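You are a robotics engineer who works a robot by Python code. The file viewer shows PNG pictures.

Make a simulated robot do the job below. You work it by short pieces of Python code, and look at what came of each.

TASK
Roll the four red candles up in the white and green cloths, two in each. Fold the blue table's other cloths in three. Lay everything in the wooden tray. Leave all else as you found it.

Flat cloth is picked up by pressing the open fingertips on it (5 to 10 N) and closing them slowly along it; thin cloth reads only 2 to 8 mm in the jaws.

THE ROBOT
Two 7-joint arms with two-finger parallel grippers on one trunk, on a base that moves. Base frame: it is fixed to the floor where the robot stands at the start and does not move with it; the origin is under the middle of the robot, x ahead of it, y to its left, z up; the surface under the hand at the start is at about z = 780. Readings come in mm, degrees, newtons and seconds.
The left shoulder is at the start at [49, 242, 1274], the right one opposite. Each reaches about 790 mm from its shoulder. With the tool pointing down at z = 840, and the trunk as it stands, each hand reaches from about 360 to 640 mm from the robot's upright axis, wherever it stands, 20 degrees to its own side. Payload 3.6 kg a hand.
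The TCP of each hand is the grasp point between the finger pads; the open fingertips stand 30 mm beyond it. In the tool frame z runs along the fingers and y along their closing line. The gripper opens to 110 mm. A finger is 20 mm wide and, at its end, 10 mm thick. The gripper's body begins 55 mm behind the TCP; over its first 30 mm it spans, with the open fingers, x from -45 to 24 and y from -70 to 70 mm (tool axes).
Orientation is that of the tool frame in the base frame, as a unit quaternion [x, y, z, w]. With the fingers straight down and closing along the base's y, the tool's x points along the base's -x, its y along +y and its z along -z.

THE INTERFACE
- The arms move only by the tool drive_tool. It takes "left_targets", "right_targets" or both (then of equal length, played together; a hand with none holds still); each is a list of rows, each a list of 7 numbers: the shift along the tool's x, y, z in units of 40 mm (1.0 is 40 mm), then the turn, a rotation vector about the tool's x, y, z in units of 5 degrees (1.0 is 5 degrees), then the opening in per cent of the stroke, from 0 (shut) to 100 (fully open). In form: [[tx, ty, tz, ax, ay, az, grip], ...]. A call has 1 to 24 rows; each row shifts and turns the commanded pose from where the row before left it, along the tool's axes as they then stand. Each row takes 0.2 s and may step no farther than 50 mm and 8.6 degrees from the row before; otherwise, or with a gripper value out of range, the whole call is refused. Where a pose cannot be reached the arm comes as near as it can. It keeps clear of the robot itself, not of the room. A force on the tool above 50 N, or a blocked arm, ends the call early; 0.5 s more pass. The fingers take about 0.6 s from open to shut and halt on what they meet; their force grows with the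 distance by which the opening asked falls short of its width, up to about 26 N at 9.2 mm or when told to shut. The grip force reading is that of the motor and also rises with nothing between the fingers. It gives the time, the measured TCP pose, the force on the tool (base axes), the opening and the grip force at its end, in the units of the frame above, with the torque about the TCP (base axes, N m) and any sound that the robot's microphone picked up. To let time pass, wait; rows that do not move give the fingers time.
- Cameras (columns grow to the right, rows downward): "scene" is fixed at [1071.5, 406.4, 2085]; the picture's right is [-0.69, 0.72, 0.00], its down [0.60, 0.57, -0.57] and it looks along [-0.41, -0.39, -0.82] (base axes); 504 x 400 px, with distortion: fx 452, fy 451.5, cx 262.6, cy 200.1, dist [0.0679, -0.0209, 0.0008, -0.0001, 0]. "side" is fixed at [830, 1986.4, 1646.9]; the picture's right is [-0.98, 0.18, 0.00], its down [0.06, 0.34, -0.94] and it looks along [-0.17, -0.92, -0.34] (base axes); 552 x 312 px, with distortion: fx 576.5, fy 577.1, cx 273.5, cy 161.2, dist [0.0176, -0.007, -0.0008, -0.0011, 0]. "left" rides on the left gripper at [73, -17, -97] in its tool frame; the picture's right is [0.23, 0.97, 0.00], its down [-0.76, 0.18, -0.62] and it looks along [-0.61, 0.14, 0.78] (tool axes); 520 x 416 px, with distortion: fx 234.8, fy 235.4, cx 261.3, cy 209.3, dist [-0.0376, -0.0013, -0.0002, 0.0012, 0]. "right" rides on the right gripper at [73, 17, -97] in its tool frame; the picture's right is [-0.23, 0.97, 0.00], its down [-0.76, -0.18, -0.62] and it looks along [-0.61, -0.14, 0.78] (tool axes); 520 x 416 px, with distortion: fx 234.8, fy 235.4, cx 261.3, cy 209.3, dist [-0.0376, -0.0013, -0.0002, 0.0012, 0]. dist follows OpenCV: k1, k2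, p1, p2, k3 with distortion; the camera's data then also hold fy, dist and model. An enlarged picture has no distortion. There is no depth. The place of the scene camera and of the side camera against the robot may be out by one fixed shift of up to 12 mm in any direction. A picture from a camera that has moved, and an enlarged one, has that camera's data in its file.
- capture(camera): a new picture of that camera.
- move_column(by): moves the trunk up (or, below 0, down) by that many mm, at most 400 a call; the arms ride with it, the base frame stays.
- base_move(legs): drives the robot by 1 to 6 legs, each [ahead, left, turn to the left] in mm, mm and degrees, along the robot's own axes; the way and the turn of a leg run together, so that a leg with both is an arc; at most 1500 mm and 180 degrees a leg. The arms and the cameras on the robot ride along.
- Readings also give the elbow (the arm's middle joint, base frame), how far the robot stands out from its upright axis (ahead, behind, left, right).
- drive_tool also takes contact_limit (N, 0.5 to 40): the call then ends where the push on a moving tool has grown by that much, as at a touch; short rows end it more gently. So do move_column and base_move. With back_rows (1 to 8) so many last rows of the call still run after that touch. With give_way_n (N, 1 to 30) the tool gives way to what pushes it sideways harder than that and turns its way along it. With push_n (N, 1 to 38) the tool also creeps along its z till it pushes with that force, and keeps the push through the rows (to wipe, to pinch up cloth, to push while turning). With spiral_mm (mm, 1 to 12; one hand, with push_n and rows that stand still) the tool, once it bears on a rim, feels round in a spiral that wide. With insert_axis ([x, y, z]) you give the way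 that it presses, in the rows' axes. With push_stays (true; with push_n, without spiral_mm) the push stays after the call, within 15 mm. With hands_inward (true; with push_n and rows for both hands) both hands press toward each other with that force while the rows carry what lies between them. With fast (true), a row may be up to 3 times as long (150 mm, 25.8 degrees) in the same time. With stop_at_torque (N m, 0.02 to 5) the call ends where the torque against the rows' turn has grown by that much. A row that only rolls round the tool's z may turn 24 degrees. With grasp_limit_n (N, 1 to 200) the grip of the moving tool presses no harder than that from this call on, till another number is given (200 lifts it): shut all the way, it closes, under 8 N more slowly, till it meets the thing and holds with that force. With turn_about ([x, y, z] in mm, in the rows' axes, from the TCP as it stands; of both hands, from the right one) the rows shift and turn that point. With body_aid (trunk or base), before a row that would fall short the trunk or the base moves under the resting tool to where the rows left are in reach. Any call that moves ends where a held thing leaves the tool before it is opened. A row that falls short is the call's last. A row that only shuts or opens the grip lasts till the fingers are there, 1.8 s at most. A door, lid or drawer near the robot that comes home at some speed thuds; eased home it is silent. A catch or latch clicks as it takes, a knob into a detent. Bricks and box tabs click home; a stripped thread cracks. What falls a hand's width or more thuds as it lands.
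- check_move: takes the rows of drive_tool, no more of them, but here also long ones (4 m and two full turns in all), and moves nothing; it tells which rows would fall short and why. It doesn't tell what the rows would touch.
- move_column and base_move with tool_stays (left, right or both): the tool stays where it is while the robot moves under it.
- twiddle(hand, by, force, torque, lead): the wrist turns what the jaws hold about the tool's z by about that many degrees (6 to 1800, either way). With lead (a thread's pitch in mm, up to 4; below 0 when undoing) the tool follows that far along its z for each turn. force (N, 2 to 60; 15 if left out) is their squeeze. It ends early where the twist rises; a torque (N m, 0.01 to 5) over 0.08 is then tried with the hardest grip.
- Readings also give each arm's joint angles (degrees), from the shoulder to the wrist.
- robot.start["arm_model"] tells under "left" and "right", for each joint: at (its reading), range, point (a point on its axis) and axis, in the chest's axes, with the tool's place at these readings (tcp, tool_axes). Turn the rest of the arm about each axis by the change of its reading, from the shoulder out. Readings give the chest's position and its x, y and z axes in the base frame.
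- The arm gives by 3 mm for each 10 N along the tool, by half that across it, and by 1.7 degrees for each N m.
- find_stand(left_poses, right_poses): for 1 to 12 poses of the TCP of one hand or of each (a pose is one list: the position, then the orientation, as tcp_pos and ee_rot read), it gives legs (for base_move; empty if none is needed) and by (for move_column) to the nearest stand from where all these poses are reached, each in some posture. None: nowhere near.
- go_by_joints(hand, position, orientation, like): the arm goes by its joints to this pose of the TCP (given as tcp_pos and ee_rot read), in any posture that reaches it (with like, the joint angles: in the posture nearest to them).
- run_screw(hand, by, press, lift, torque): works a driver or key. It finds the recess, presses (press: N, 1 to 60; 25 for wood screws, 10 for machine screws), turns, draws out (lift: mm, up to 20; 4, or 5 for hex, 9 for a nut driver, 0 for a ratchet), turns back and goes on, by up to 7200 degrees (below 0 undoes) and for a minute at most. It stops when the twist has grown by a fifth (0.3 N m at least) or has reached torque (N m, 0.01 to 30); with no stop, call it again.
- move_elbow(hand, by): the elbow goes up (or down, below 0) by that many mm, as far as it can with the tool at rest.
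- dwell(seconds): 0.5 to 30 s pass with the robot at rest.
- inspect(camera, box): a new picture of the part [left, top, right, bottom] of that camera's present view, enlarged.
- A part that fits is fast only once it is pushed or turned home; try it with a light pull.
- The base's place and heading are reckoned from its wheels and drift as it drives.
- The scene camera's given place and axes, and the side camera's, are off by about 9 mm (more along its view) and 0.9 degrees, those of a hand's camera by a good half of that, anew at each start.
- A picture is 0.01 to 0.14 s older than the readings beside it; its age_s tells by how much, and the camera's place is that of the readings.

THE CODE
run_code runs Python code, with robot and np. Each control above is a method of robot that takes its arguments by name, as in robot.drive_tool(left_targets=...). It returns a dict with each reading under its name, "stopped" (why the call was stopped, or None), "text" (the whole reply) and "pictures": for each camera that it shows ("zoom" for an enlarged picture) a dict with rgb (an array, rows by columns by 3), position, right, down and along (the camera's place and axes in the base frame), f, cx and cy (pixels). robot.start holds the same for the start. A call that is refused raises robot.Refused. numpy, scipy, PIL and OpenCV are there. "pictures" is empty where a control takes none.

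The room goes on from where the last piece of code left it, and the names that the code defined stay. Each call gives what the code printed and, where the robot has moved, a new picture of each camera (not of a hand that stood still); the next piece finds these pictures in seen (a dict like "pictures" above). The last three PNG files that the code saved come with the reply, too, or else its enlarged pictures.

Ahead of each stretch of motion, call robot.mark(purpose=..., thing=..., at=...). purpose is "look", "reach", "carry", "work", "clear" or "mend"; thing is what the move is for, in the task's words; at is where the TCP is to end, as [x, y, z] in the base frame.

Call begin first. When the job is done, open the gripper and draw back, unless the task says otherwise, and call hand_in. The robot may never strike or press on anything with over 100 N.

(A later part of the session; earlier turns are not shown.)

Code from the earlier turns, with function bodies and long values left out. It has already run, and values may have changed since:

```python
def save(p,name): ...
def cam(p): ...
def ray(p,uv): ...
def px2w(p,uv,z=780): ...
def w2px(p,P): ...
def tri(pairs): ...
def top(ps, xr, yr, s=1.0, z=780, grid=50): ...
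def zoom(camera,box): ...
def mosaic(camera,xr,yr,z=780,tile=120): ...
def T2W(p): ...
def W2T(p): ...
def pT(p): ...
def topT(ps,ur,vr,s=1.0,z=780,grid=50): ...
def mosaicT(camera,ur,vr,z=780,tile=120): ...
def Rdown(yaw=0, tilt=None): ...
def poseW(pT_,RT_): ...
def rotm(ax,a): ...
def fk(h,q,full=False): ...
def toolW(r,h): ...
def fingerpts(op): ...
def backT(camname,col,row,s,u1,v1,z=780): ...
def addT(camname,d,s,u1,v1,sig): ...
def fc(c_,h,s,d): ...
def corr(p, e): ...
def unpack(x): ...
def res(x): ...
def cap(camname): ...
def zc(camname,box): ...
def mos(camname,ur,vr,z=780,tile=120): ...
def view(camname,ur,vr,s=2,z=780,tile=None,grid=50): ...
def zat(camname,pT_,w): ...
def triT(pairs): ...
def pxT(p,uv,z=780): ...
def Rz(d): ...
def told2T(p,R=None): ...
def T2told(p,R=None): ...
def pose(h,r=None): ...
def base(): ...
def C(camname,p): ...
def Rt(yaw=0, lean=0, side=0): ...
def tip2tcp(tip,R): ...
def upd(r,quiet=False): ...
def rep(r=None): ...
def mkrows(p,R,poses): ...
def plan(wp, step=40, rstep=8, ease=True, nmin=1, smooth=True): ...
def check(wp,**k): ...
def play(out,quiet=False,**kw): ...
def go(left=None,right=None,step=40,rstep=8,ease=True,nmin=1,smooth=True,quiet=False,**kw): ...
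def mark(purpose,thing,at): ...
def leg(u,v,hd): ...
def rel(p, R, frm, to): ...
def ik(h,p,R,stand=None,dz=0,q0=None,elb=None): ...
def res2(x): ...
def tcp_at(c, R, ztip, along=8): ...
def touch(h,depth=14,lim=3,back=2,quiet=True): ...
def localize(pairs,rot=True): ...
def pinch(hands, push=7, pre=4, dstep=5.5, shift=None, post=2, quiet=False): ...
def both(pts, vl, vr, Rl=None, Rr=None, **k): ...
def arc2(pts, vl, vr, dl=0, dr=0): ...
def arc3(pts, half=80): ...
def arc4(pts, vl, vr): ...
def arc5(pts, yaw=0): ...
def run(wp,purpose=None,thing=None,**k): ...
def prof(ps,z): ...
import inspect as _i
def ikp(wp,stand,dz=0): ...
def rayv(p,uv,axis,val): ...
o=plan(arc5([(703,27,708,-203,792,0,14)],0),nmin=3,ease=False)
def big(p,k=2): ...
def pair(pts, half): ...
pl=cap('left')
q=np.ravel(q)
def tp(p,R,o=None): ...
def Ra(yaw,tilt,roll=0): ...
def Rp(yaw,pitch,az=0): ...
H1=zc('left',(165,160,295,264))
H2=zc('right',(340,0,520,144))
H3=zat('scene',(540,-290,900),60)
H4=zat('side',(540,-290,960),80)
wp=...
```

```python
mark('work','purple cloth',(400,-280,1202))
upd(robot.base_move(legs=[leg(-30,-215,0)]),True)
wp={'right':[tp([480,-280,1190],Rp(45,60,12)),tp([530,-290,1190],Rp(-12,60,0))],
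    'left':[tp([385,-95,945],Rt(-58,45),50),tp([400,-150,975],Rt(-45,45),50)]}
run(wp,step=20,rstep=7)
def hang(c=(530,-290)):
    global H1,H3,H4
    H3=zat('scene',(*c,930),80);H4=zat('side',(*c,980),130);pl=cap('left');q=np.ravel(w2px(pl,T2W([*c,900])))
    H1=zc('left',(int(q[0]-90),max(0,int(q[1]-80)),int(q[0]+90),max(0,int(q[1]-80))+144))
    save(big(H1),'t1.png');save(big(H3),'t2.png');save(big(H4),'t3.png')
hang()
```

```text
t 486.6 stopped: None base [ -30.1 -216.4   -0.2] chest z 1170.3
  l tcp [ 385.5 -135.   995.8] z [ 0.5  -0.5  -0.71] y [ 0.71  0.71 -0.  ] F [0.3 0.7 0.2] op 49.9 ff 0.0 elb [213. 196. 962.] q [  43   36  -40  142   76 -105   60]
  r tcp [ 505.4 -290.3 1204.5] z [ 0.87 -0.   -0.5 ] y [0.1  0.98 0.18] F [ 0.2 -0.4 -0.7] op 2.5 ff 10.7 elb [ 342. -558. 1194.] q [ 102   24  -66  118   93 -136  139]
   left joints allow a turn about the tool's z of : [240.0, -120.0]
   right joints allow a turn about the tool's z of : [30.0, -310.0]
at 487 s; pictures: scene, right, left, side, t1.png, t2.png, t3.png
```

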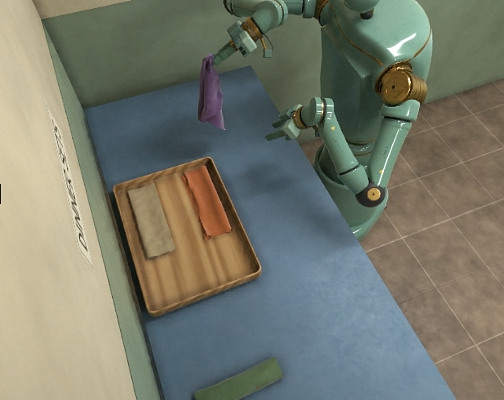

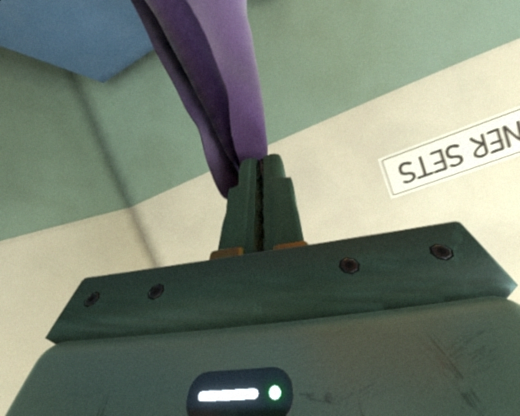

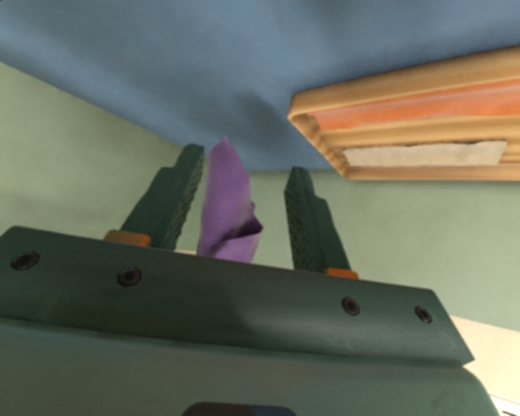

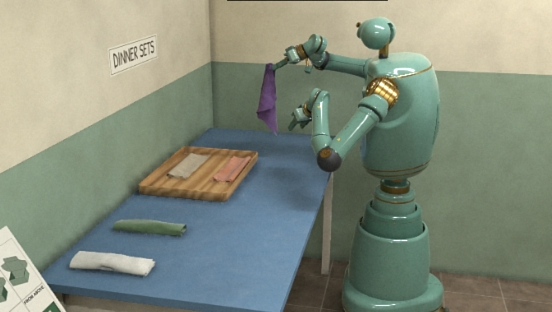

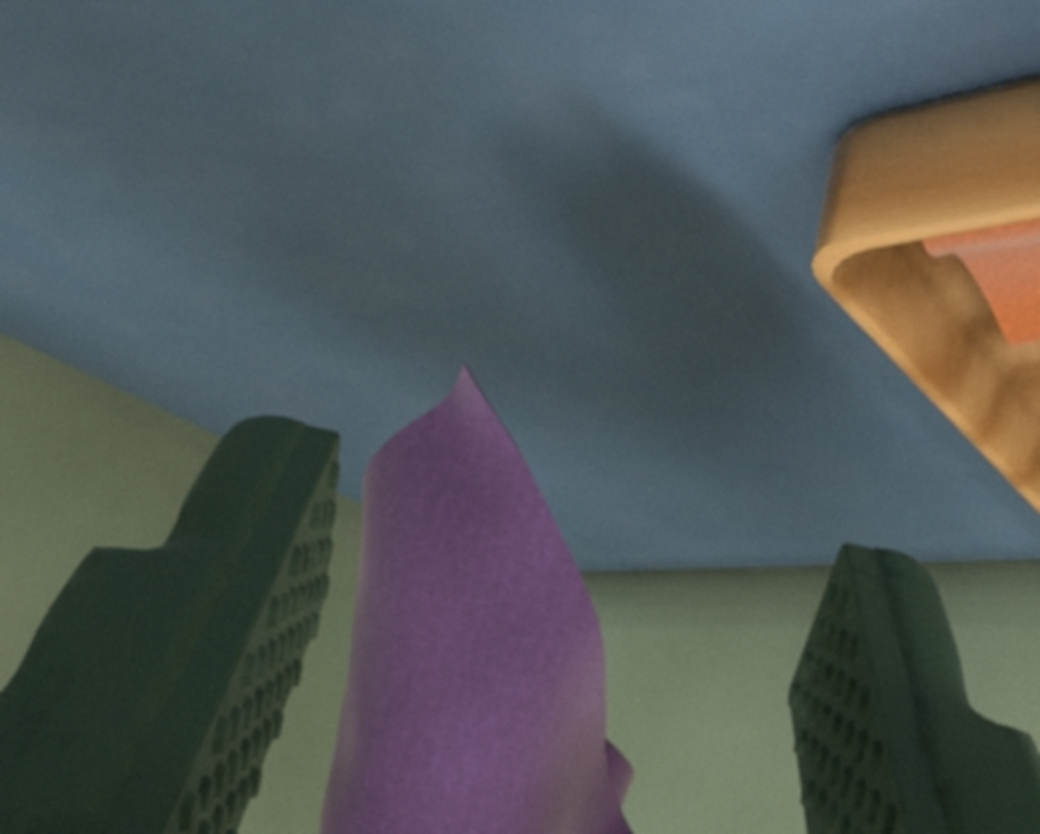

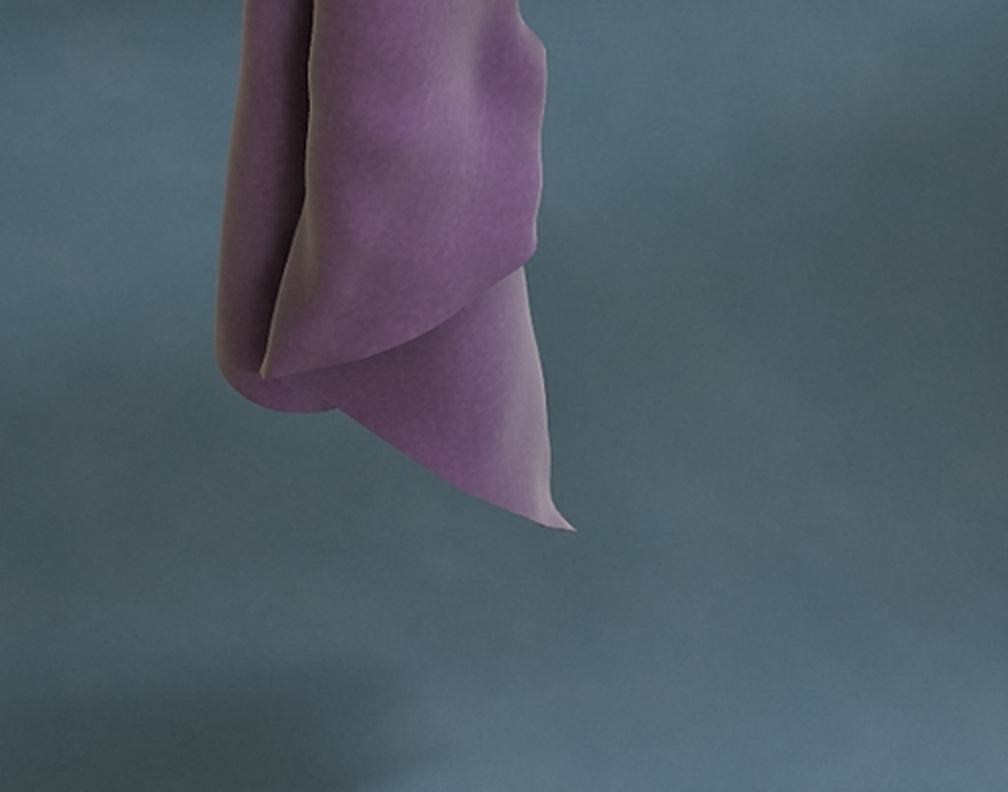

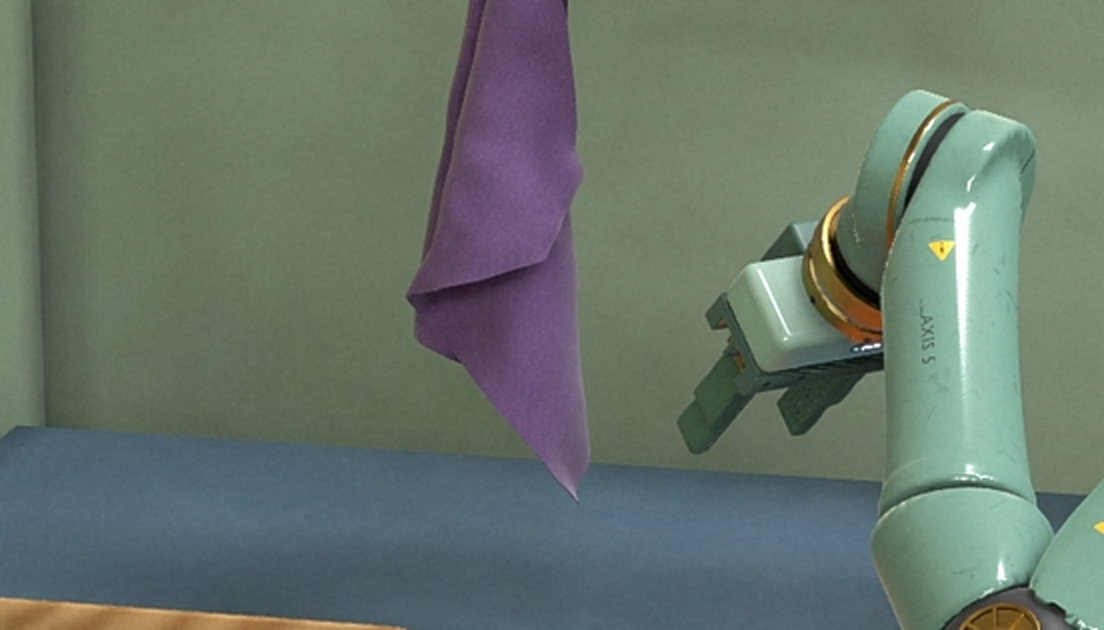

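```python
hh=lambda x,k=2:(x[0]/k,x[1]/k)
for n,(a,b) in dict(corner=((535,252),(546,259)),flute=((263,377),(408,295)),low=((577,531),(578,503)),kink=((545,50),(582,175))).items(): print(n,triT([(H3,hh(a)),(H4,hh(b))]))
H1=zc('left',(170,180,290,276));save(big(H1),'t1.png')
H3b=zat('scene',(520,-270,950),44);save(big(H3b),'t2.png');H4b=zat('side',(520,-270,960),56);save(big(H4b),'t3.png')
```

```text
corner (array([ 528. , -254. , 1020.9]), [1.5, 1.5])
flute (array([ 603.6, -261.8,  995.3]), [1.0, 1.0])
low (array([ 516.2, -281.6,  881.5]), [1.1, 1.1])
kink (array([ 513.8, -281.7, 1060.8]), [0.2, 0.2])
at 488 s; pictures: t1.png, t2.png, t3.png
```

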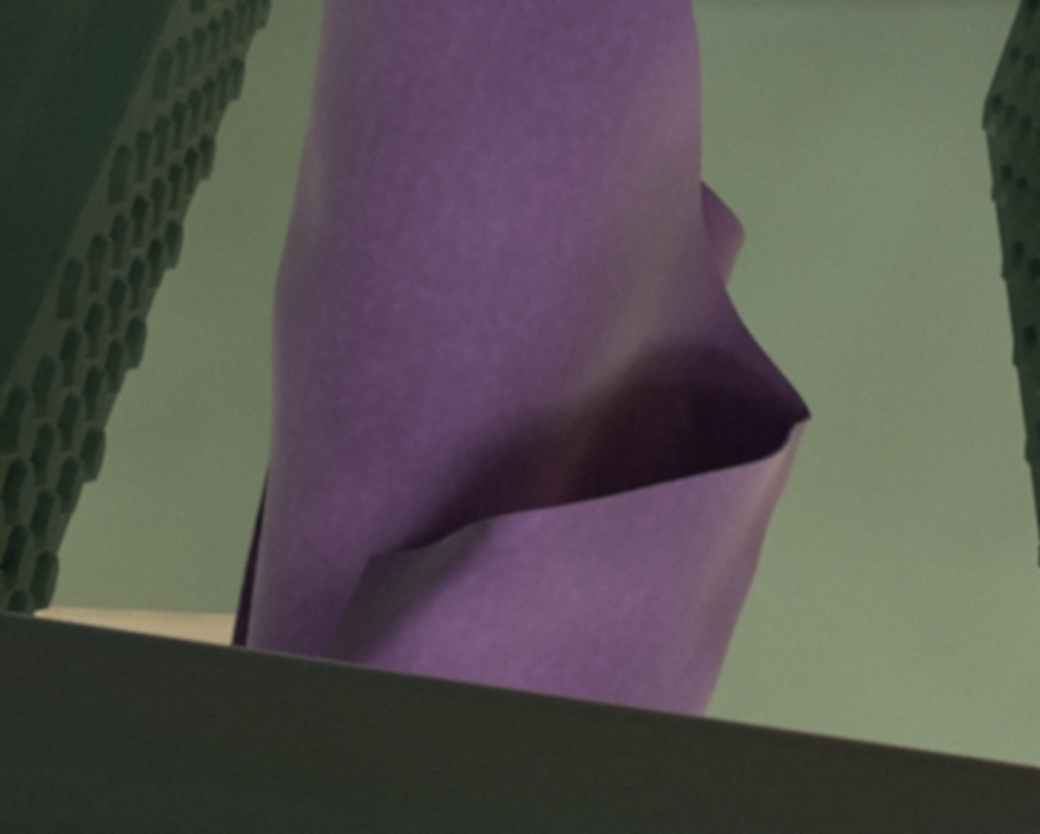

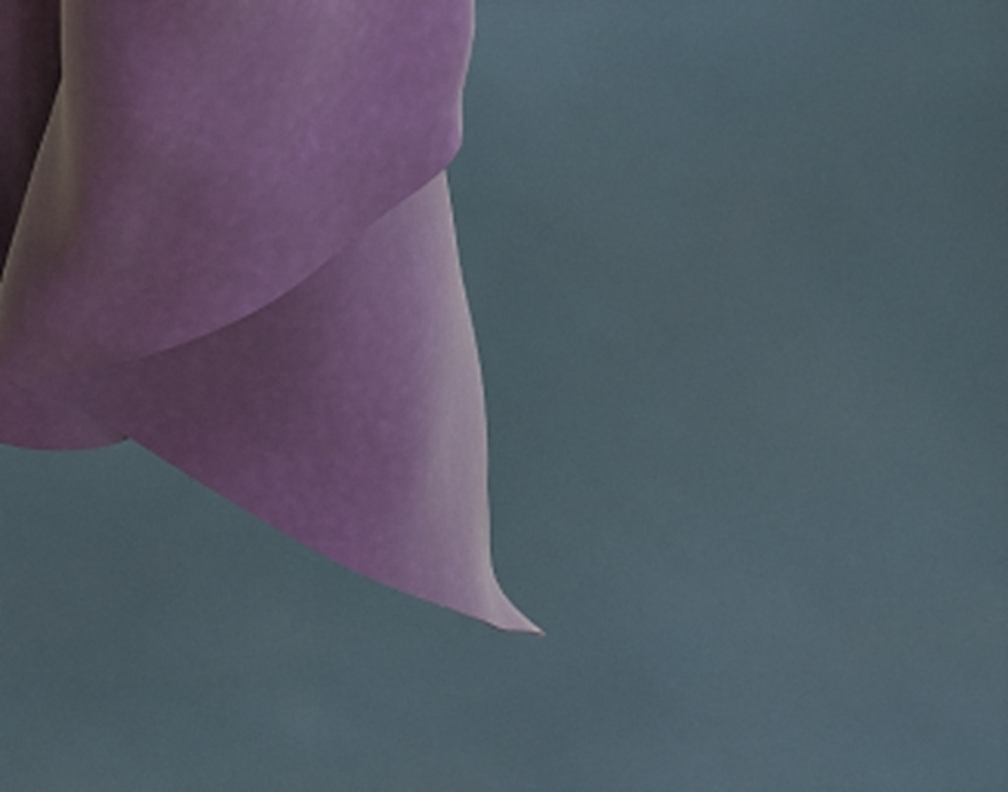

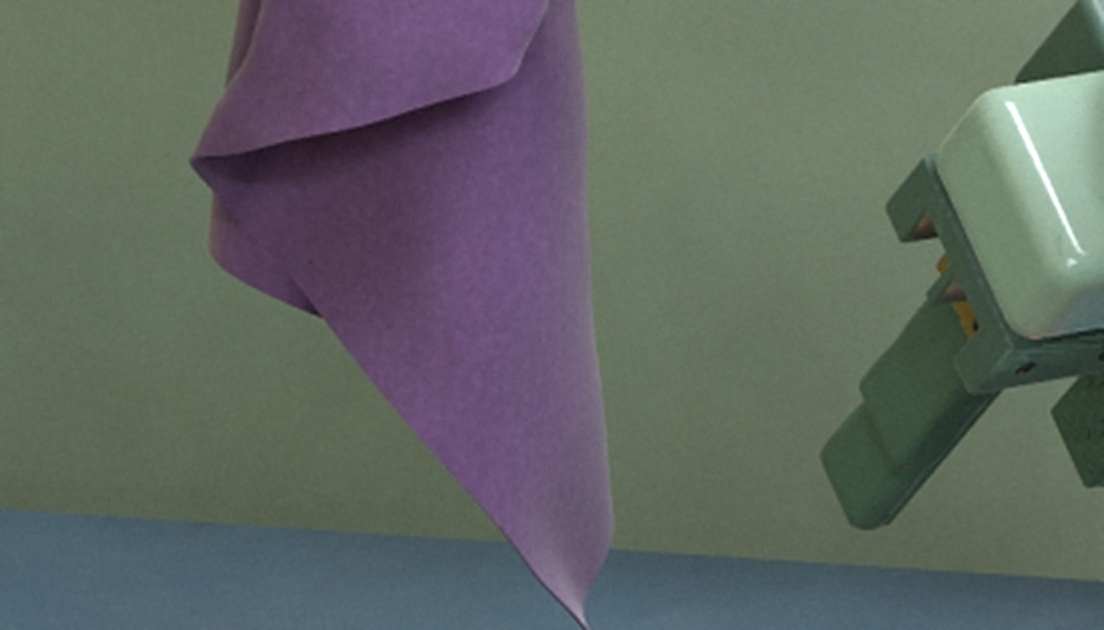

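```python
def ray(p,uv):
    q=pT(p);d=np.array(q['along'])+(uv[0]-q['cx'])/q['f']*np.array(q['right'])+(uv[1]-q['cy'])/q['f']*np.array(q['down']);return np.array(q['position']),d/np.linalg.norm(d)
def curve(pa,A,pb,B,k=2):
    B=np.array(B,float)/k;t=np.linspace(0,len(B)-1,300);Bs=np.array([np.interp(t,range(len(B)),B[:,i]) for i in range(2)]).T;out=[]
    for a in A:
        o,d=ray(pa,np.array(a)/k);best=None
        for b in Bs:
            o2,d2=ray(pb,b);s=np.linalg.lstsq(np.array([d,-d2]).T,o2-o,rcond=None)[0];e=np.linalg.norm(o+s[0]*d-o2-s[1]*d2)
            if best is None or e<best[0]: best=(e,(o+s[0]*d+o2+s[1]*d2)/2)
        out.append(np.r_[best[1],best[0]].round(1))
    return np.array(out)
print(curve(H3b,[(460,150),(400,203),(330,258),(260,309),(190,340),(100,365)],H4b,[(525,55),(516,77),(440,102),(360,125),(280,143),(191,160)]))
print(curve(H3b,[(545,632),(440,605),(340,562),(240,505),(135,440)],H4b,[(590,632),(500,528),(400,410),(325,318),(191,160)]))
print(triT([(H1,hh((372,557))),(H4b,hh((530,40)))]),triT([(H1,hh((478,520))),(H4b,hh((516,77)))]),triT([(H1,hh((372,557))),(H4b,hh((516,77)))]),triT([(H1,hh((808,415))),(H4b,hh((191,160)))]))
save(big(zat('side',(530,-270,1080),80)),'t1.png');save(big(zat('scene',(530,-270,1080),90)),'t2.png')
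```

```text
[[ 530.1 -255.1 1020.9    0.1]
 [ 540.7 -251.7 1017.3    0.1]
 [ 552.9 -248.6 1013.5    0.1]
 [ 564.8 -246.1 1010.1    0.1]
 [ 575.5 -247.  1006.8    0. ]
 [ 588.3 -251.4 1002.5    0.2]]
[[ 516.1 -284.   884.5    0.5]
 [ 537.8 -264.1  919.2    0. ]
 [ 554.4 -257.7  941.5    0. ]
 [ 567.2 -263.8  953.     0. ]
 [ 579.3 -275.8  960.     0. ]]
Traceback (most recent call last):
  File "code145", line 14, in <module>
    print(triT([(H1,hh((372,557))),(H4b,hh((530,40)))]),triT([(H1,hh((478,520))),(H4b,hh((516,77)))]),triT([(H1,hh((372,557))),(H4b,hh((516,77)))]),triT([(H1,hh((808,415))),(H4b,hh((191,160)))]))
          ~~~~^^^^^^^^^^^^^^^^^^^^^^^^^^^^^^^^^^^^^^^^^
  File "code10", line 15, in triT
    X,e=tri(pairs);return W2T(X).round(1),e
        ~~~^^^^^^^
  File "code3", line 31, in tri
    c,v=ray(p,[uv]);v=v[0];M=np.eye(3)-np.outer(v,v);A+=M;b+=M@c;rs.append((c,M))
        ~~~^^^^^^^^
  File "code145", line 2, in ray
    q=pT(p);d=np.array(q['along'])+(uv[0]-q['cx'])/q['f']*np.array(q['right'])+(uv[1]-q['cy'])/q['f']*np.array(q['down']);return np.array(q['position']),d/np.linalg.norm(d)
                                    ~~~~~^~~~~~~~
TypeError: unsupported operand type(s) for -: 'tuple' and 'float'
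at 488 s; pictures: none, as the robot has not moved
```

```python
import linecache,re
rayT=ray
exec(_i.getsource(curve).replace('ray(','rayT('))
found=[]
for k in list(linecache.cache):
    if k.startswith('code') and k!='code145':
        src=''.join(linecache.getlines(k));m=re.search(r'^def ray\(.*?(?=^\S)',src+'\nX',re.S|re.M)
        if m: found.append((k,m.group(0)))
for k,s in found: print(k,s)
exec(found[-1][1])
print(triT([(H1,hh((372,557))),(H4b,hh((530,40)))]),triT([(H1,hh((478,520))),(H4b,hh((516,77)))]),triT([(H1,hh((372,557))),(H4b,hh((516,77)))]),triT([(H1,hh((808,415))),(H4b,hh((191,160)))]))
save(big(zat('side',(530,-270,1080),80)),'t1.png');save(big(zat('scene',(530,-270,1080),90)),'t2.png')
```

```text
code3 def ray(p,uv):
    K,d,R,c=cam(p)
    n=cv2.undistortPoints(np.array(uv,float).reshape(-1,1,2),K,d).reshape(-1,2)
    v=np.c_[n,np.ones(len(n))]@R
    return c,v/np.linalg.norm(v,axis=1)[:,None]

(array([ 530.7, -299.1, 1026.4]), [7.6, 7.6]) (array([ 531.4, -280.7, 1019.7]), [4.6, 4.6]) (array([ 530.9, -296. , 1022.5]), [12.1, 12.1]) (array([ 608.2, -278. ,  994.1]), [2.2, 2.2])
at 488 s; pictures: t1.png, t2.png
```

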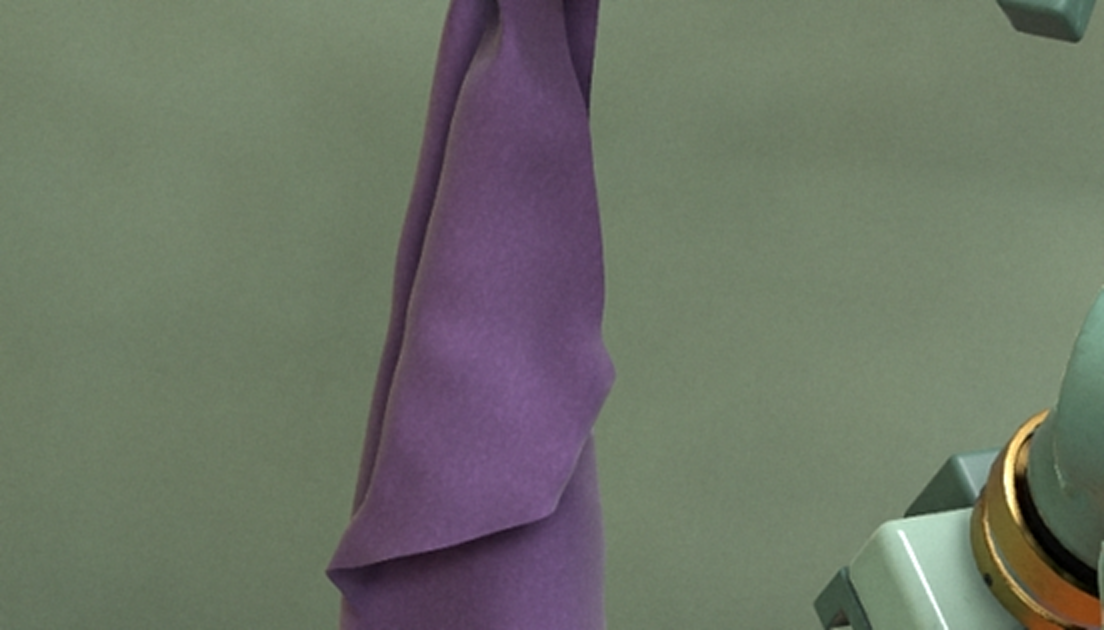

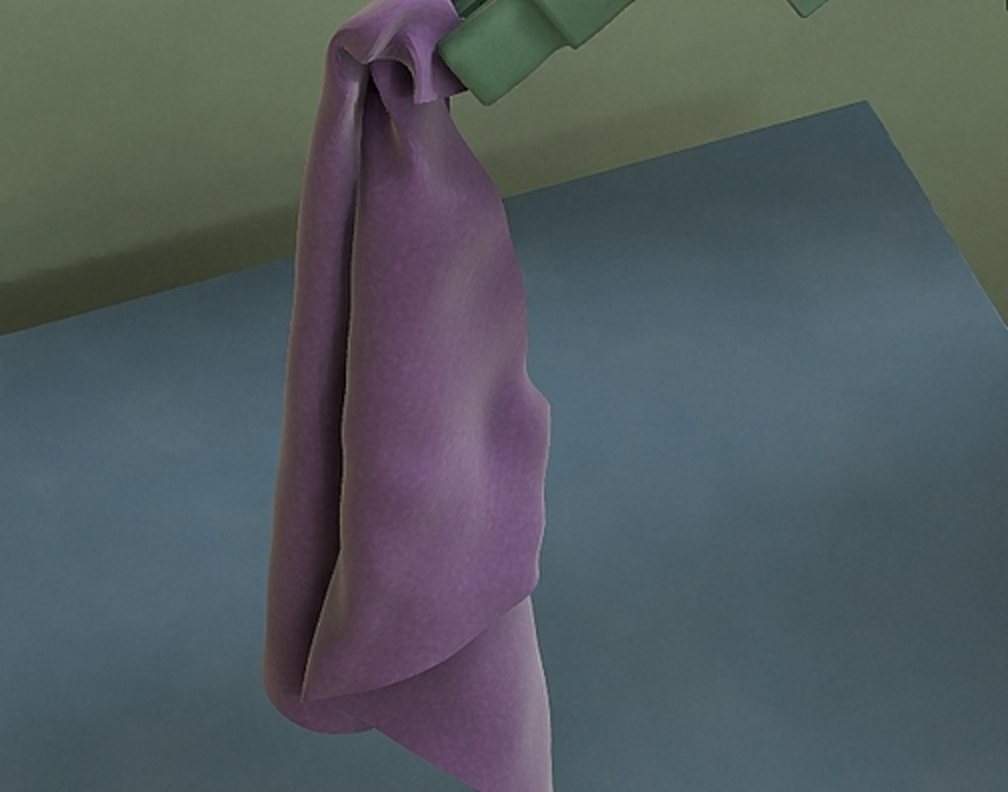

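```python
def Rzx(z,x):
    z=np.array(z,float);z/=np.linalg.norm(z);x=np.array(x,float);x-=z*(x@z);x/=np.linalg.norm(x);return np.array([x,np.cross(z,x),z]).T
def Rae(az,el,roll):
    # fingers toward azimuth az, elevation el; roll 0: camera below, +90: camera to the fingers' left
    a,e=np.radians([az,el]);z=[np.cos(a)*np.cos(e),np.sin(a)*np.cos(e),np.sin(e)]
    return Rzx(z,[0,0,-1])@rotm([0,0,1],np.radians(roll))
print(Rae(-45,-45,0).round(2),Rae(-76,48,90).round(2))
wp={'left':[tp([470,-170,985],Rae(-62,-8,40),44),tp([545,-225,975],Rae(-74,40,85),40),tp([556,-240,985],Rae(-76,48,90),40),tp([556,-250,1035],Rae(-76,48,90),40),tp([520,-205,1030],Rae(-76,48,90),40)]}
ikp(wp,None);r=check(wp)
```

```text
[[-0.5   0.71  0.5 ]
 [ 0.5   0.71 -0.5 ]
 [-0.71  0.   -0.71]] [[ 0.97 -0.18  0.16]
 [ 0.24  0.72 -0.65]
 [-0.    0.67  0.74]]
l [ 456. -144.  989.] [ 20.  17. -12. 119.  89. -66. -61.] 0.0 [129. 110. 876.]
l [ 539. -203.  956.] [ 53.  13. -66.  50.  -7.  83. -70.] 0.0 [270.  71. 951.]
l [ 551. -221.  963.] [ 58.  -1. -66.  25. -13. 106. -82.] 0.0 [290.  -6. 972.]
l [ 551. -231. 1013.] [ 57.   7. -64.  47.  -5.  86. -75.] 0.0 [289.  38. 967.]
l [ 515. -186. 1008.] [ 51.  19. -63.  65.  -2.  81. -75.] 0.0 [260. 101. 949.]
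21 rows: every row is in reach
at 488 s; pictures: scene, side
```

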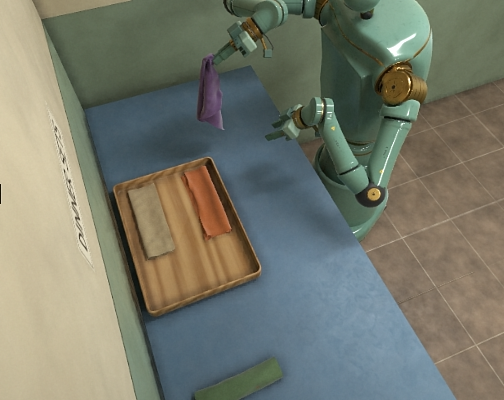

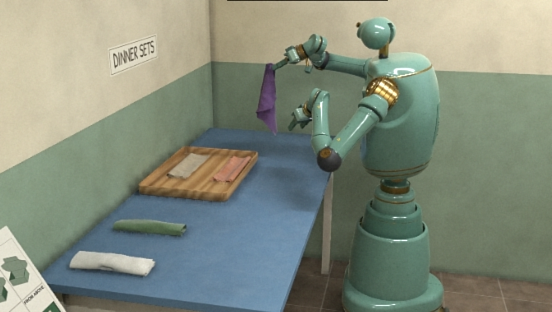

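```python
RRh=pose('right')[1]
wp={'left':[tp([475,-170,1055],Rae(-62,-8,40),44),tp([552,-218,1082],Rae(-76,46,90),40)],
    'right':[tp([531,-290,1245],RRh),tp([531,-290,1290],RRh)]}
ikp(wp,None)
run(wp,'reach','purple cloth',step=24,rstep=7.5)
def hang(c=(550,-250,1110),w=60):
    global H1,H3,H4
    H3=zat('scene',c,w*1.2);H4=zat('side',c,w);H1=zc('left',(120,60,380,268))
    save(big(H1),'t1.png');save(big(H3),'t2.png');save(big(H4),'t3.png')
hang()
```

```text
l [ 461. -144. 1059.] [ 30.  21. -14. 124.  88. -69. -45.] 0.0 [177. 130. 901.]
l [ 547. -198. 1060.] [ 56.  17. -58.  66.  -3.  71. -66.] 0.0 [279.  93. 967.]
r [ 505. -290. 1260.] [ 107.   21.  -62.  111.   97. -137.  134.] 0.0 [ 340. -548. 1223.]
r [ 505. -290. 1305.] [ 113.   20.  -60.  105.  102. -138.  132.] 0.0 [ 336. -538. 1251.]
t 492.5 stopped: None base [ -30.1 -216.4   -0.2] chest z 1170.1
  l tcp [ 547.3 -198.3 1059.5] z [ 0.16 -0.67  0.72] y [-0.17  0.7   0.69] F [-0.4  0.5  0.6] op 40.9 ff 0.0 elb [223. -40. 916.] q [  39  -12    2   66  150  -88 -163]
  r tcp [ 504.9 -289.5 1304.1] z [ 0.87 -0.   -0.5 ] y [0.11 0.98 0.18] F [ 0.1 -0.2 -0.8] op 2.5 ff 10.7 elb [ 333. -541. 1260.] q [ 115   20  -61  107  104 -139  134]
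   left joints allow a turn about the tool's z of : [10.0, -340.0]
   right joints allow a turn about the tool's z of : [40.0, -310.0]
at 493 s; pictures: scene, right, left, side, t1.png, t2.png, t3.png
```

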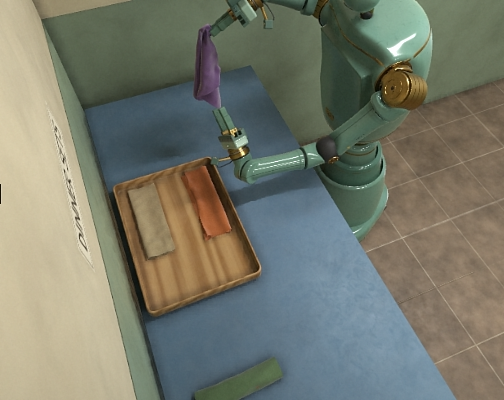

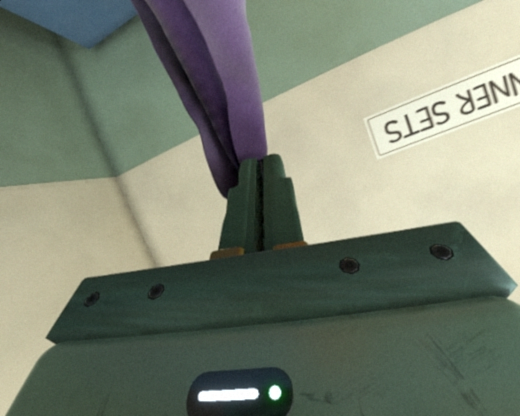

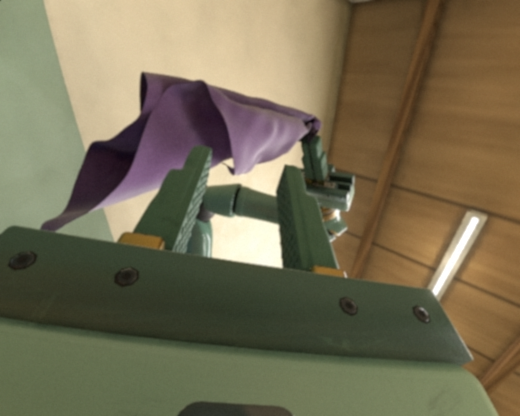

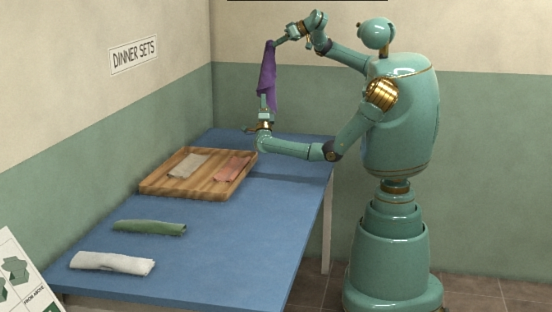

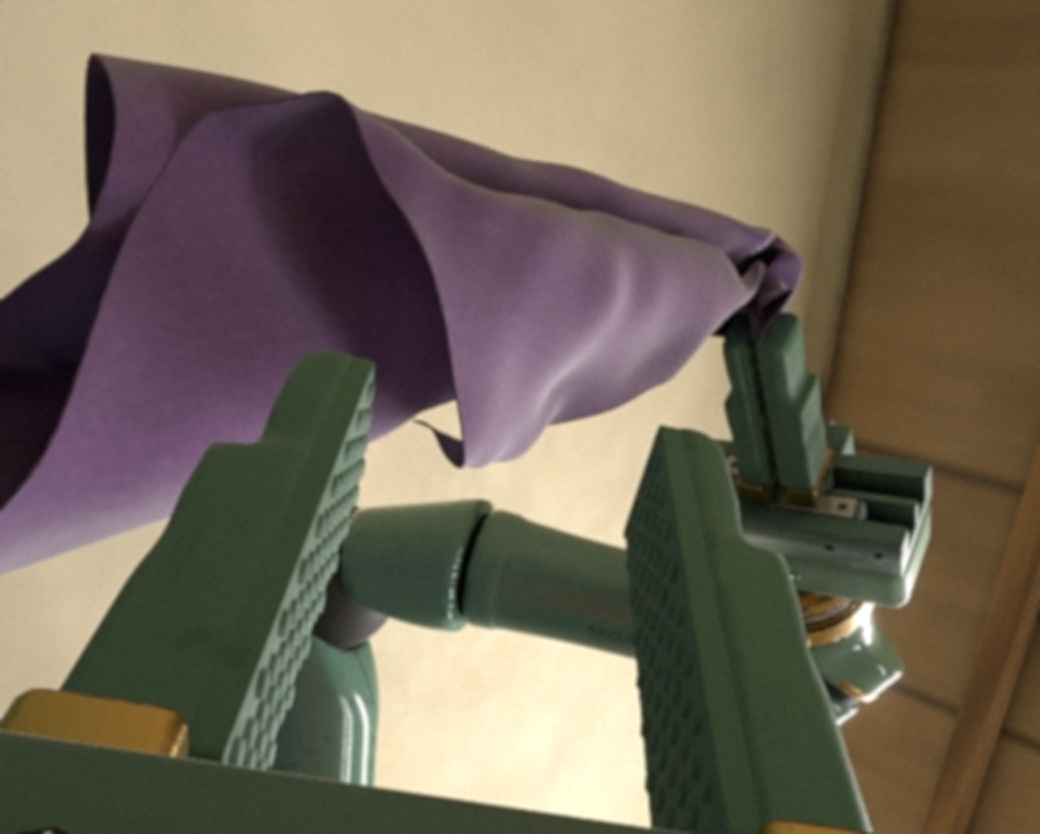

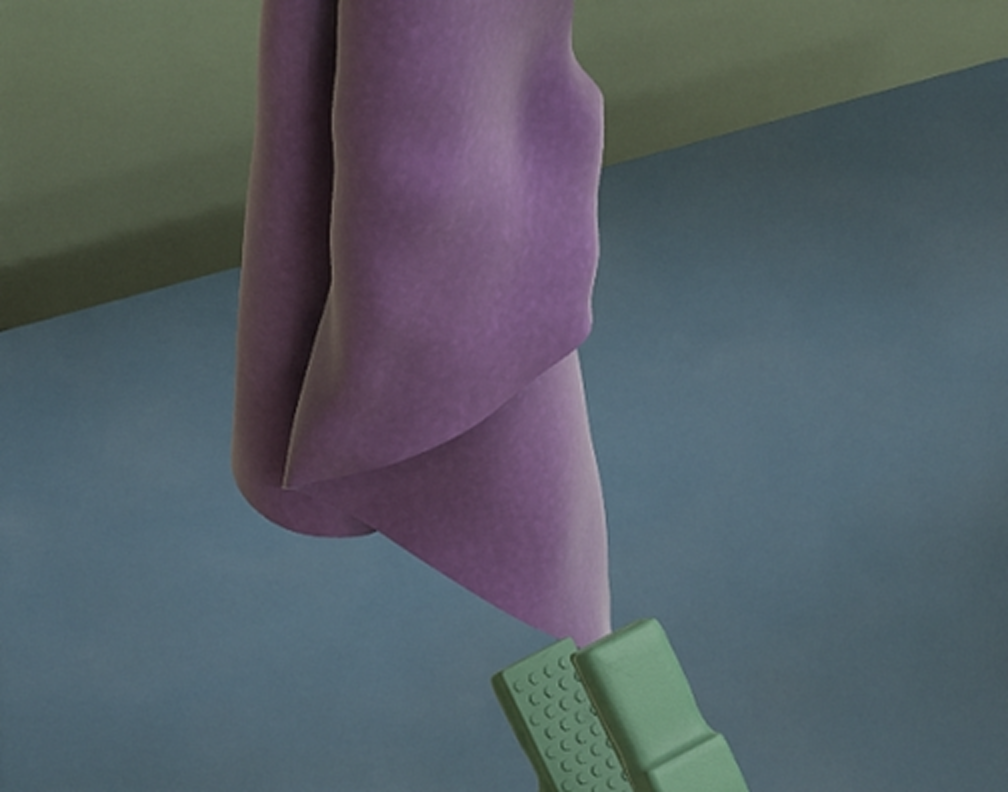

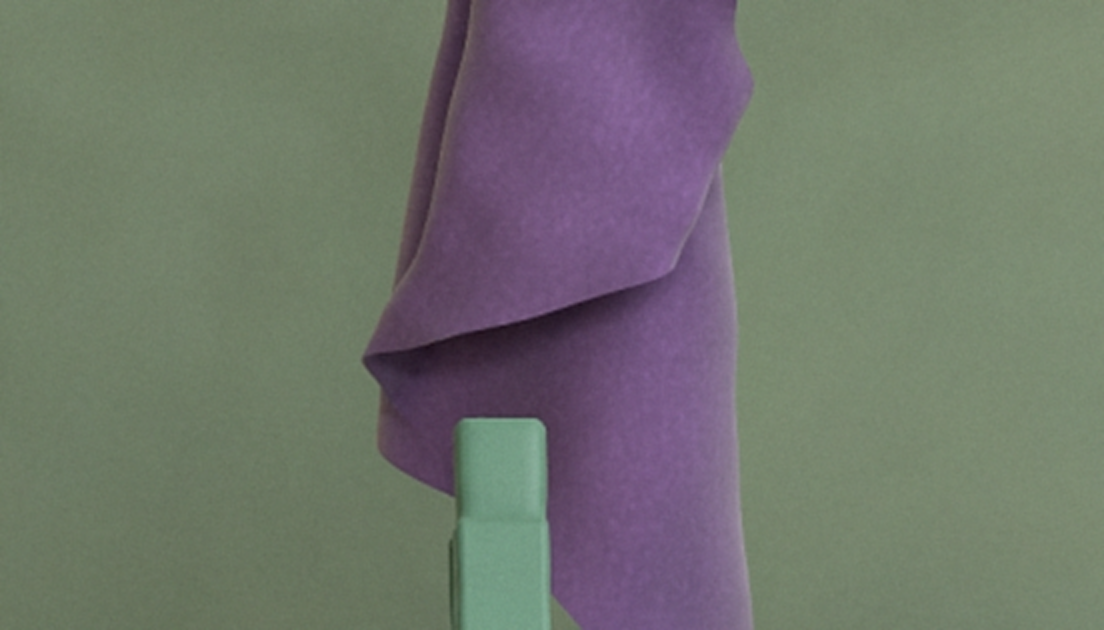

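```python
pL,RL=pose('left');tipL=pL+30*RL[:,2];print('outer edge told',(tipL+28*RL[:,1]).round(1),'seen',triT([(H3,hh((617,637))),(H4,hh((500,418)))]))
print('bend',triT([(H3,hh((590,335))),(H4,hh((672,271)))]),triT([(H1,hh((462,465))),(H4,hh((672,271)))]),triT([(H1,hh((462,465))),(H3,hh((590,335)))]))
print('flute',triT([(H3,hh((286,489))),(H4,hh((362,358)))]),triT([(H1,hh((330,93))),(H4,hh((362,358)))]),triT([(H1,hh((330,93))),(H3,hh((286,489)))]))
print(curve(H3,[(590,335),(540,378),(490,415),(440,445),(380,468)],H4,[(690,235),(672,271),(600,295),(520,320),(440,338),(362,358)]))
o,d=rayT(H1,hh((415,421)));print('tip ray',[(o+d*(v-o[1])/d[1]).round(1).tolist() for v in(-265,-275,-285)])
```

```text
outer edge told [ 547.4 -198.9 1100.5] seen (array([ 549.3, -178.8, 1101.1]), [0.5, 0.5])
bend (array([ 527.3, -254.7, 1120.1]), [1.7, 1.7]) (array([ 528.3, -268.5, 1117.5]), [1.0, 1.0]) (array([ 528.3, -262.8, 1112.2]), [2.0, 2.0])
flute (array([ 602.7, -257.5, 1095.4]), [0.3, 0.3]) (array([ 603.1, -272.4, 1091.2]), [3.3, 3.3]) (array([ 600.5, -267.1, 1086.1]), [0.4, 0.4])
Traceback (most recent call last):
  File "code149", line 4, in <module>
    print(curve(H3,[(590,335),(540,378),(490,415),(440,445),(380,468)],H4,[(690,235),(672,271),(600,295),(520,320),(440,338),(362,358)]))
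          ~~~~~^^^^^^^^^^^^^^^^^^^^^^^^^^^^^^^^^^^^^^^^^^^^^^^^^^^^^^^^^^^^^^^^^^^^^^^^^^^^^^^^^^^^^^^^^^^^^^^^^^^^^^^^^^^^^^^^^^^^^^^^^
AttributeError: module 'numpy' has no attribute 'arrayT'. Did you mean: 'array'?
at 493 s; pictures: none, as the robot has not moved
```

```python
exec(_i.getsource(rayT).replace('def ray(','def rayT(')) if False else None
def curve(pa,A,pb,B,k=2):
    B=np.array(B,float)/k;t=np.linspace(0,len(B)-1,300);Bs=np.array([np.interp(t,range(len(B)),B[:,i]) for i in range(2)]).T;out=[]
    for a in A:
        o,d=rayT(pa,np.array(a)/k);best=None
        for b in Bs:
            o2,d2=rayT(pb,b);s=np.linalg.lstsq(np.array([d,-d2]).T,o2-o,rcond=None)[0];e=np.linalg.norm(o+s[0]*d-o2-s[1]*d2)
            if best is None or e<best[0]: best=(e,(o+s[0]*d+o2+s[1]*d2)/2)
        out.append(np.r_[best[1],best[0]].round(1))
    return np.array(out)
RL=pose('left')[1]
run({'left':[tp([549,-255,1100],RL,38),tp([547,-262,1120],RL,34),tp([546,-263,1132],RL,22)]},'reach','purple cloth',step=12)
hang((545,-250,1125),50)
```

```text
t 494.6 stopped: None base [ -30.1 -216.4   -0.2] chest z 1170.1
  l tcp [ 541.1 -243.5 1110.6] z [ 0.17 -0.68  0.72] y [-0.17  0.7   0.7 ] F [-0.5  0.3  0.2] op 22.4 ff 0.0 elb [221. -71. 925.] q [  39  -18   -1   73  141  -78 -162]
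  r tcp [ 504.9 -289.6 1304. ] z [ 0.87 -0.   -0.5 ] y [0.11 0.98 0.18] F [ 0.1 -0.2 -0.9] op 2.5 ff 10.3 elb [ 333. -541. 1260.] q [ 115   20  -61  107  104 -139  134]
   left joints allow a turn about the tool's z of : [0.0, -350.0]
at 495 s; pictures: scene, left, side, t1.png, t2.png, t3.png
```

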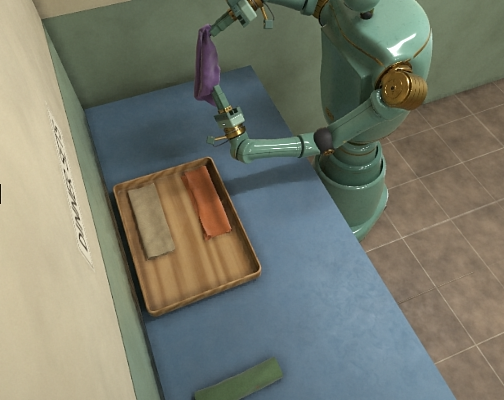

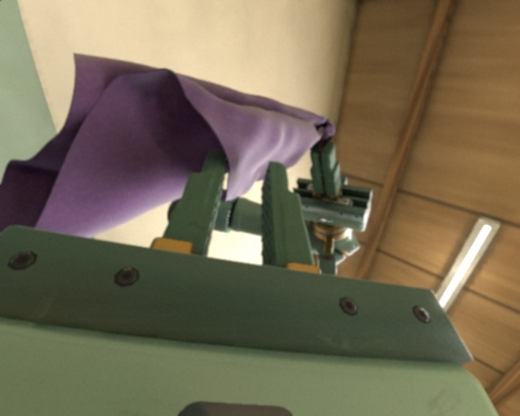

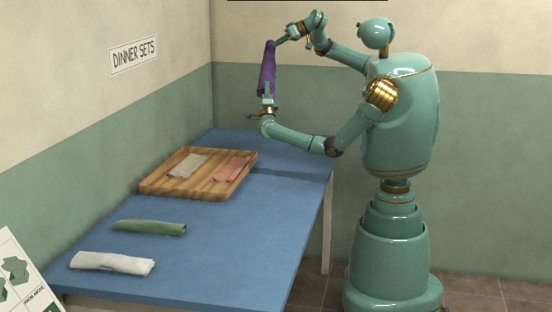

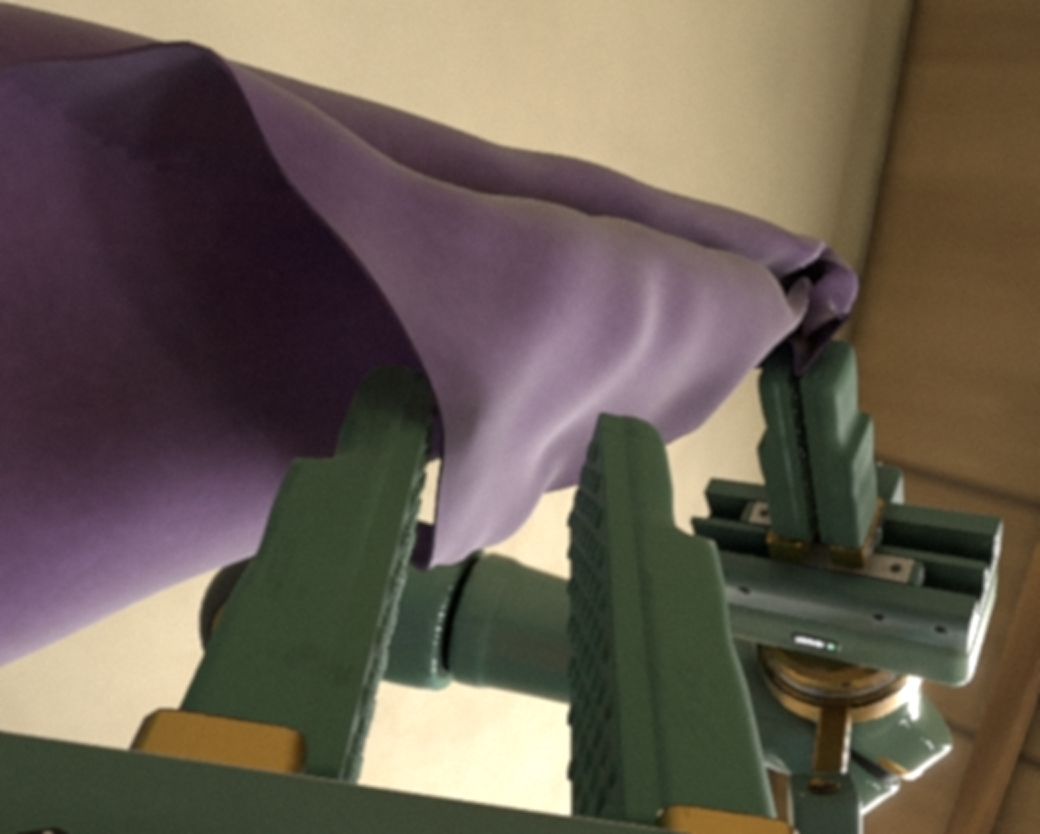

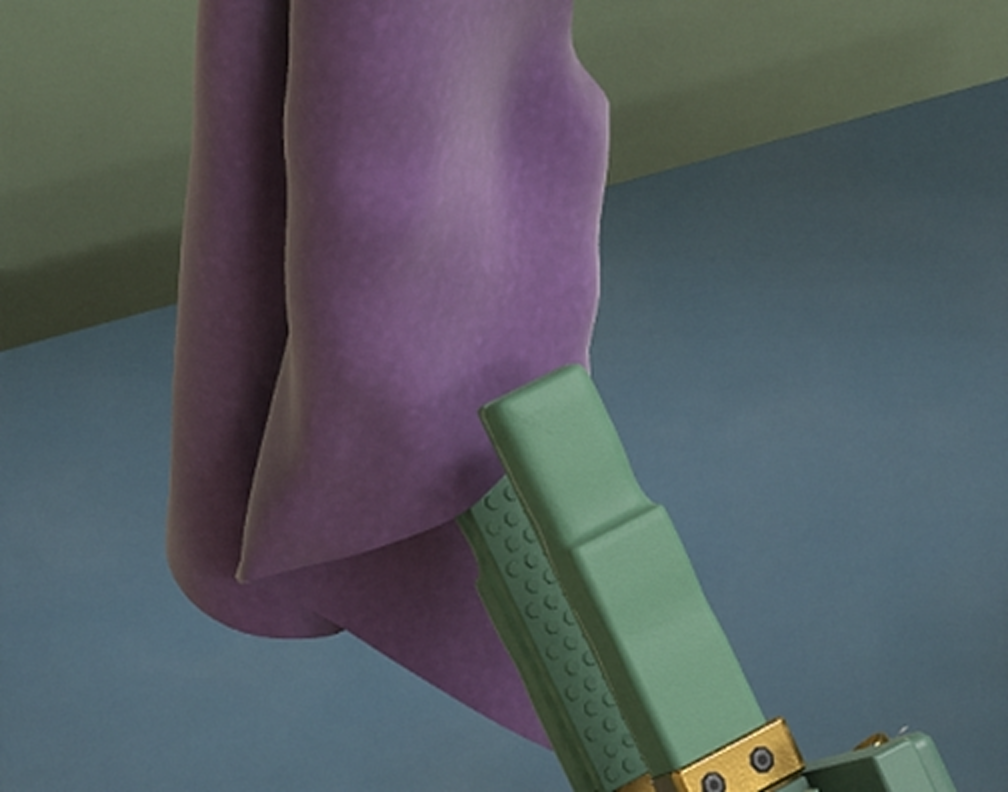

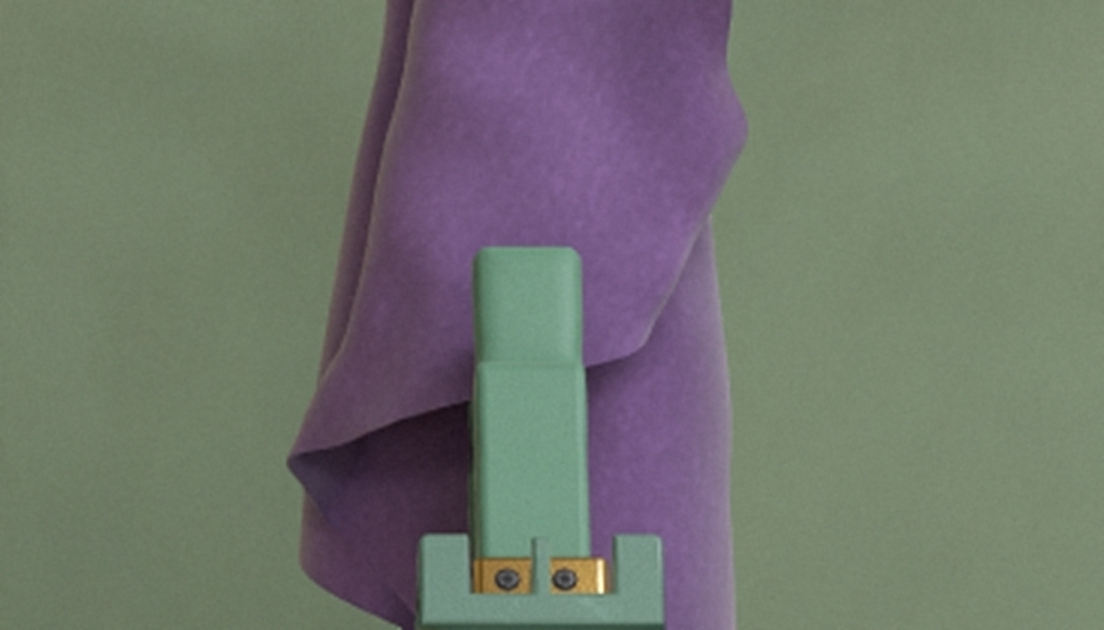

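```python
run({'left':[tp([534,-262,1140],RL,15),tp([514,-262,1146],RL,14)]},'reach','purple cloth',step=8)
hang((525,-250,1135),50)
```

```text
t 496.1 stopped: None base [ -30.1 -216.4   -0.2] chest z 1169.8
  l tcp [ 509.2 -241.4 1124.7] z [ 0.17 -0.67  0.72] y [-0.17  0.7   0.69] F [-0.6  0.2  0.4] op 13.4 ff 0.1 elb [198. -59. 905.] q [  34  -15   -7   85  140  -70 -161]
  r tcp [ 504.9 -289.6 1304. ] z [ 0.87 -0.   -0.5 ] y [0.11 0.98 0.18] F [ 0.  -0.1 -0.7] op 2.5 ff 10.2 elb [ 333. -541. 1260.] q [ 115   20  -61  107  104 -139  134]
   left joints allow a turn about the tool's z of : [0.0, -350.0]
at 496 s; pictures: scene, left, side, t1.png, t2.png, t3.png
```

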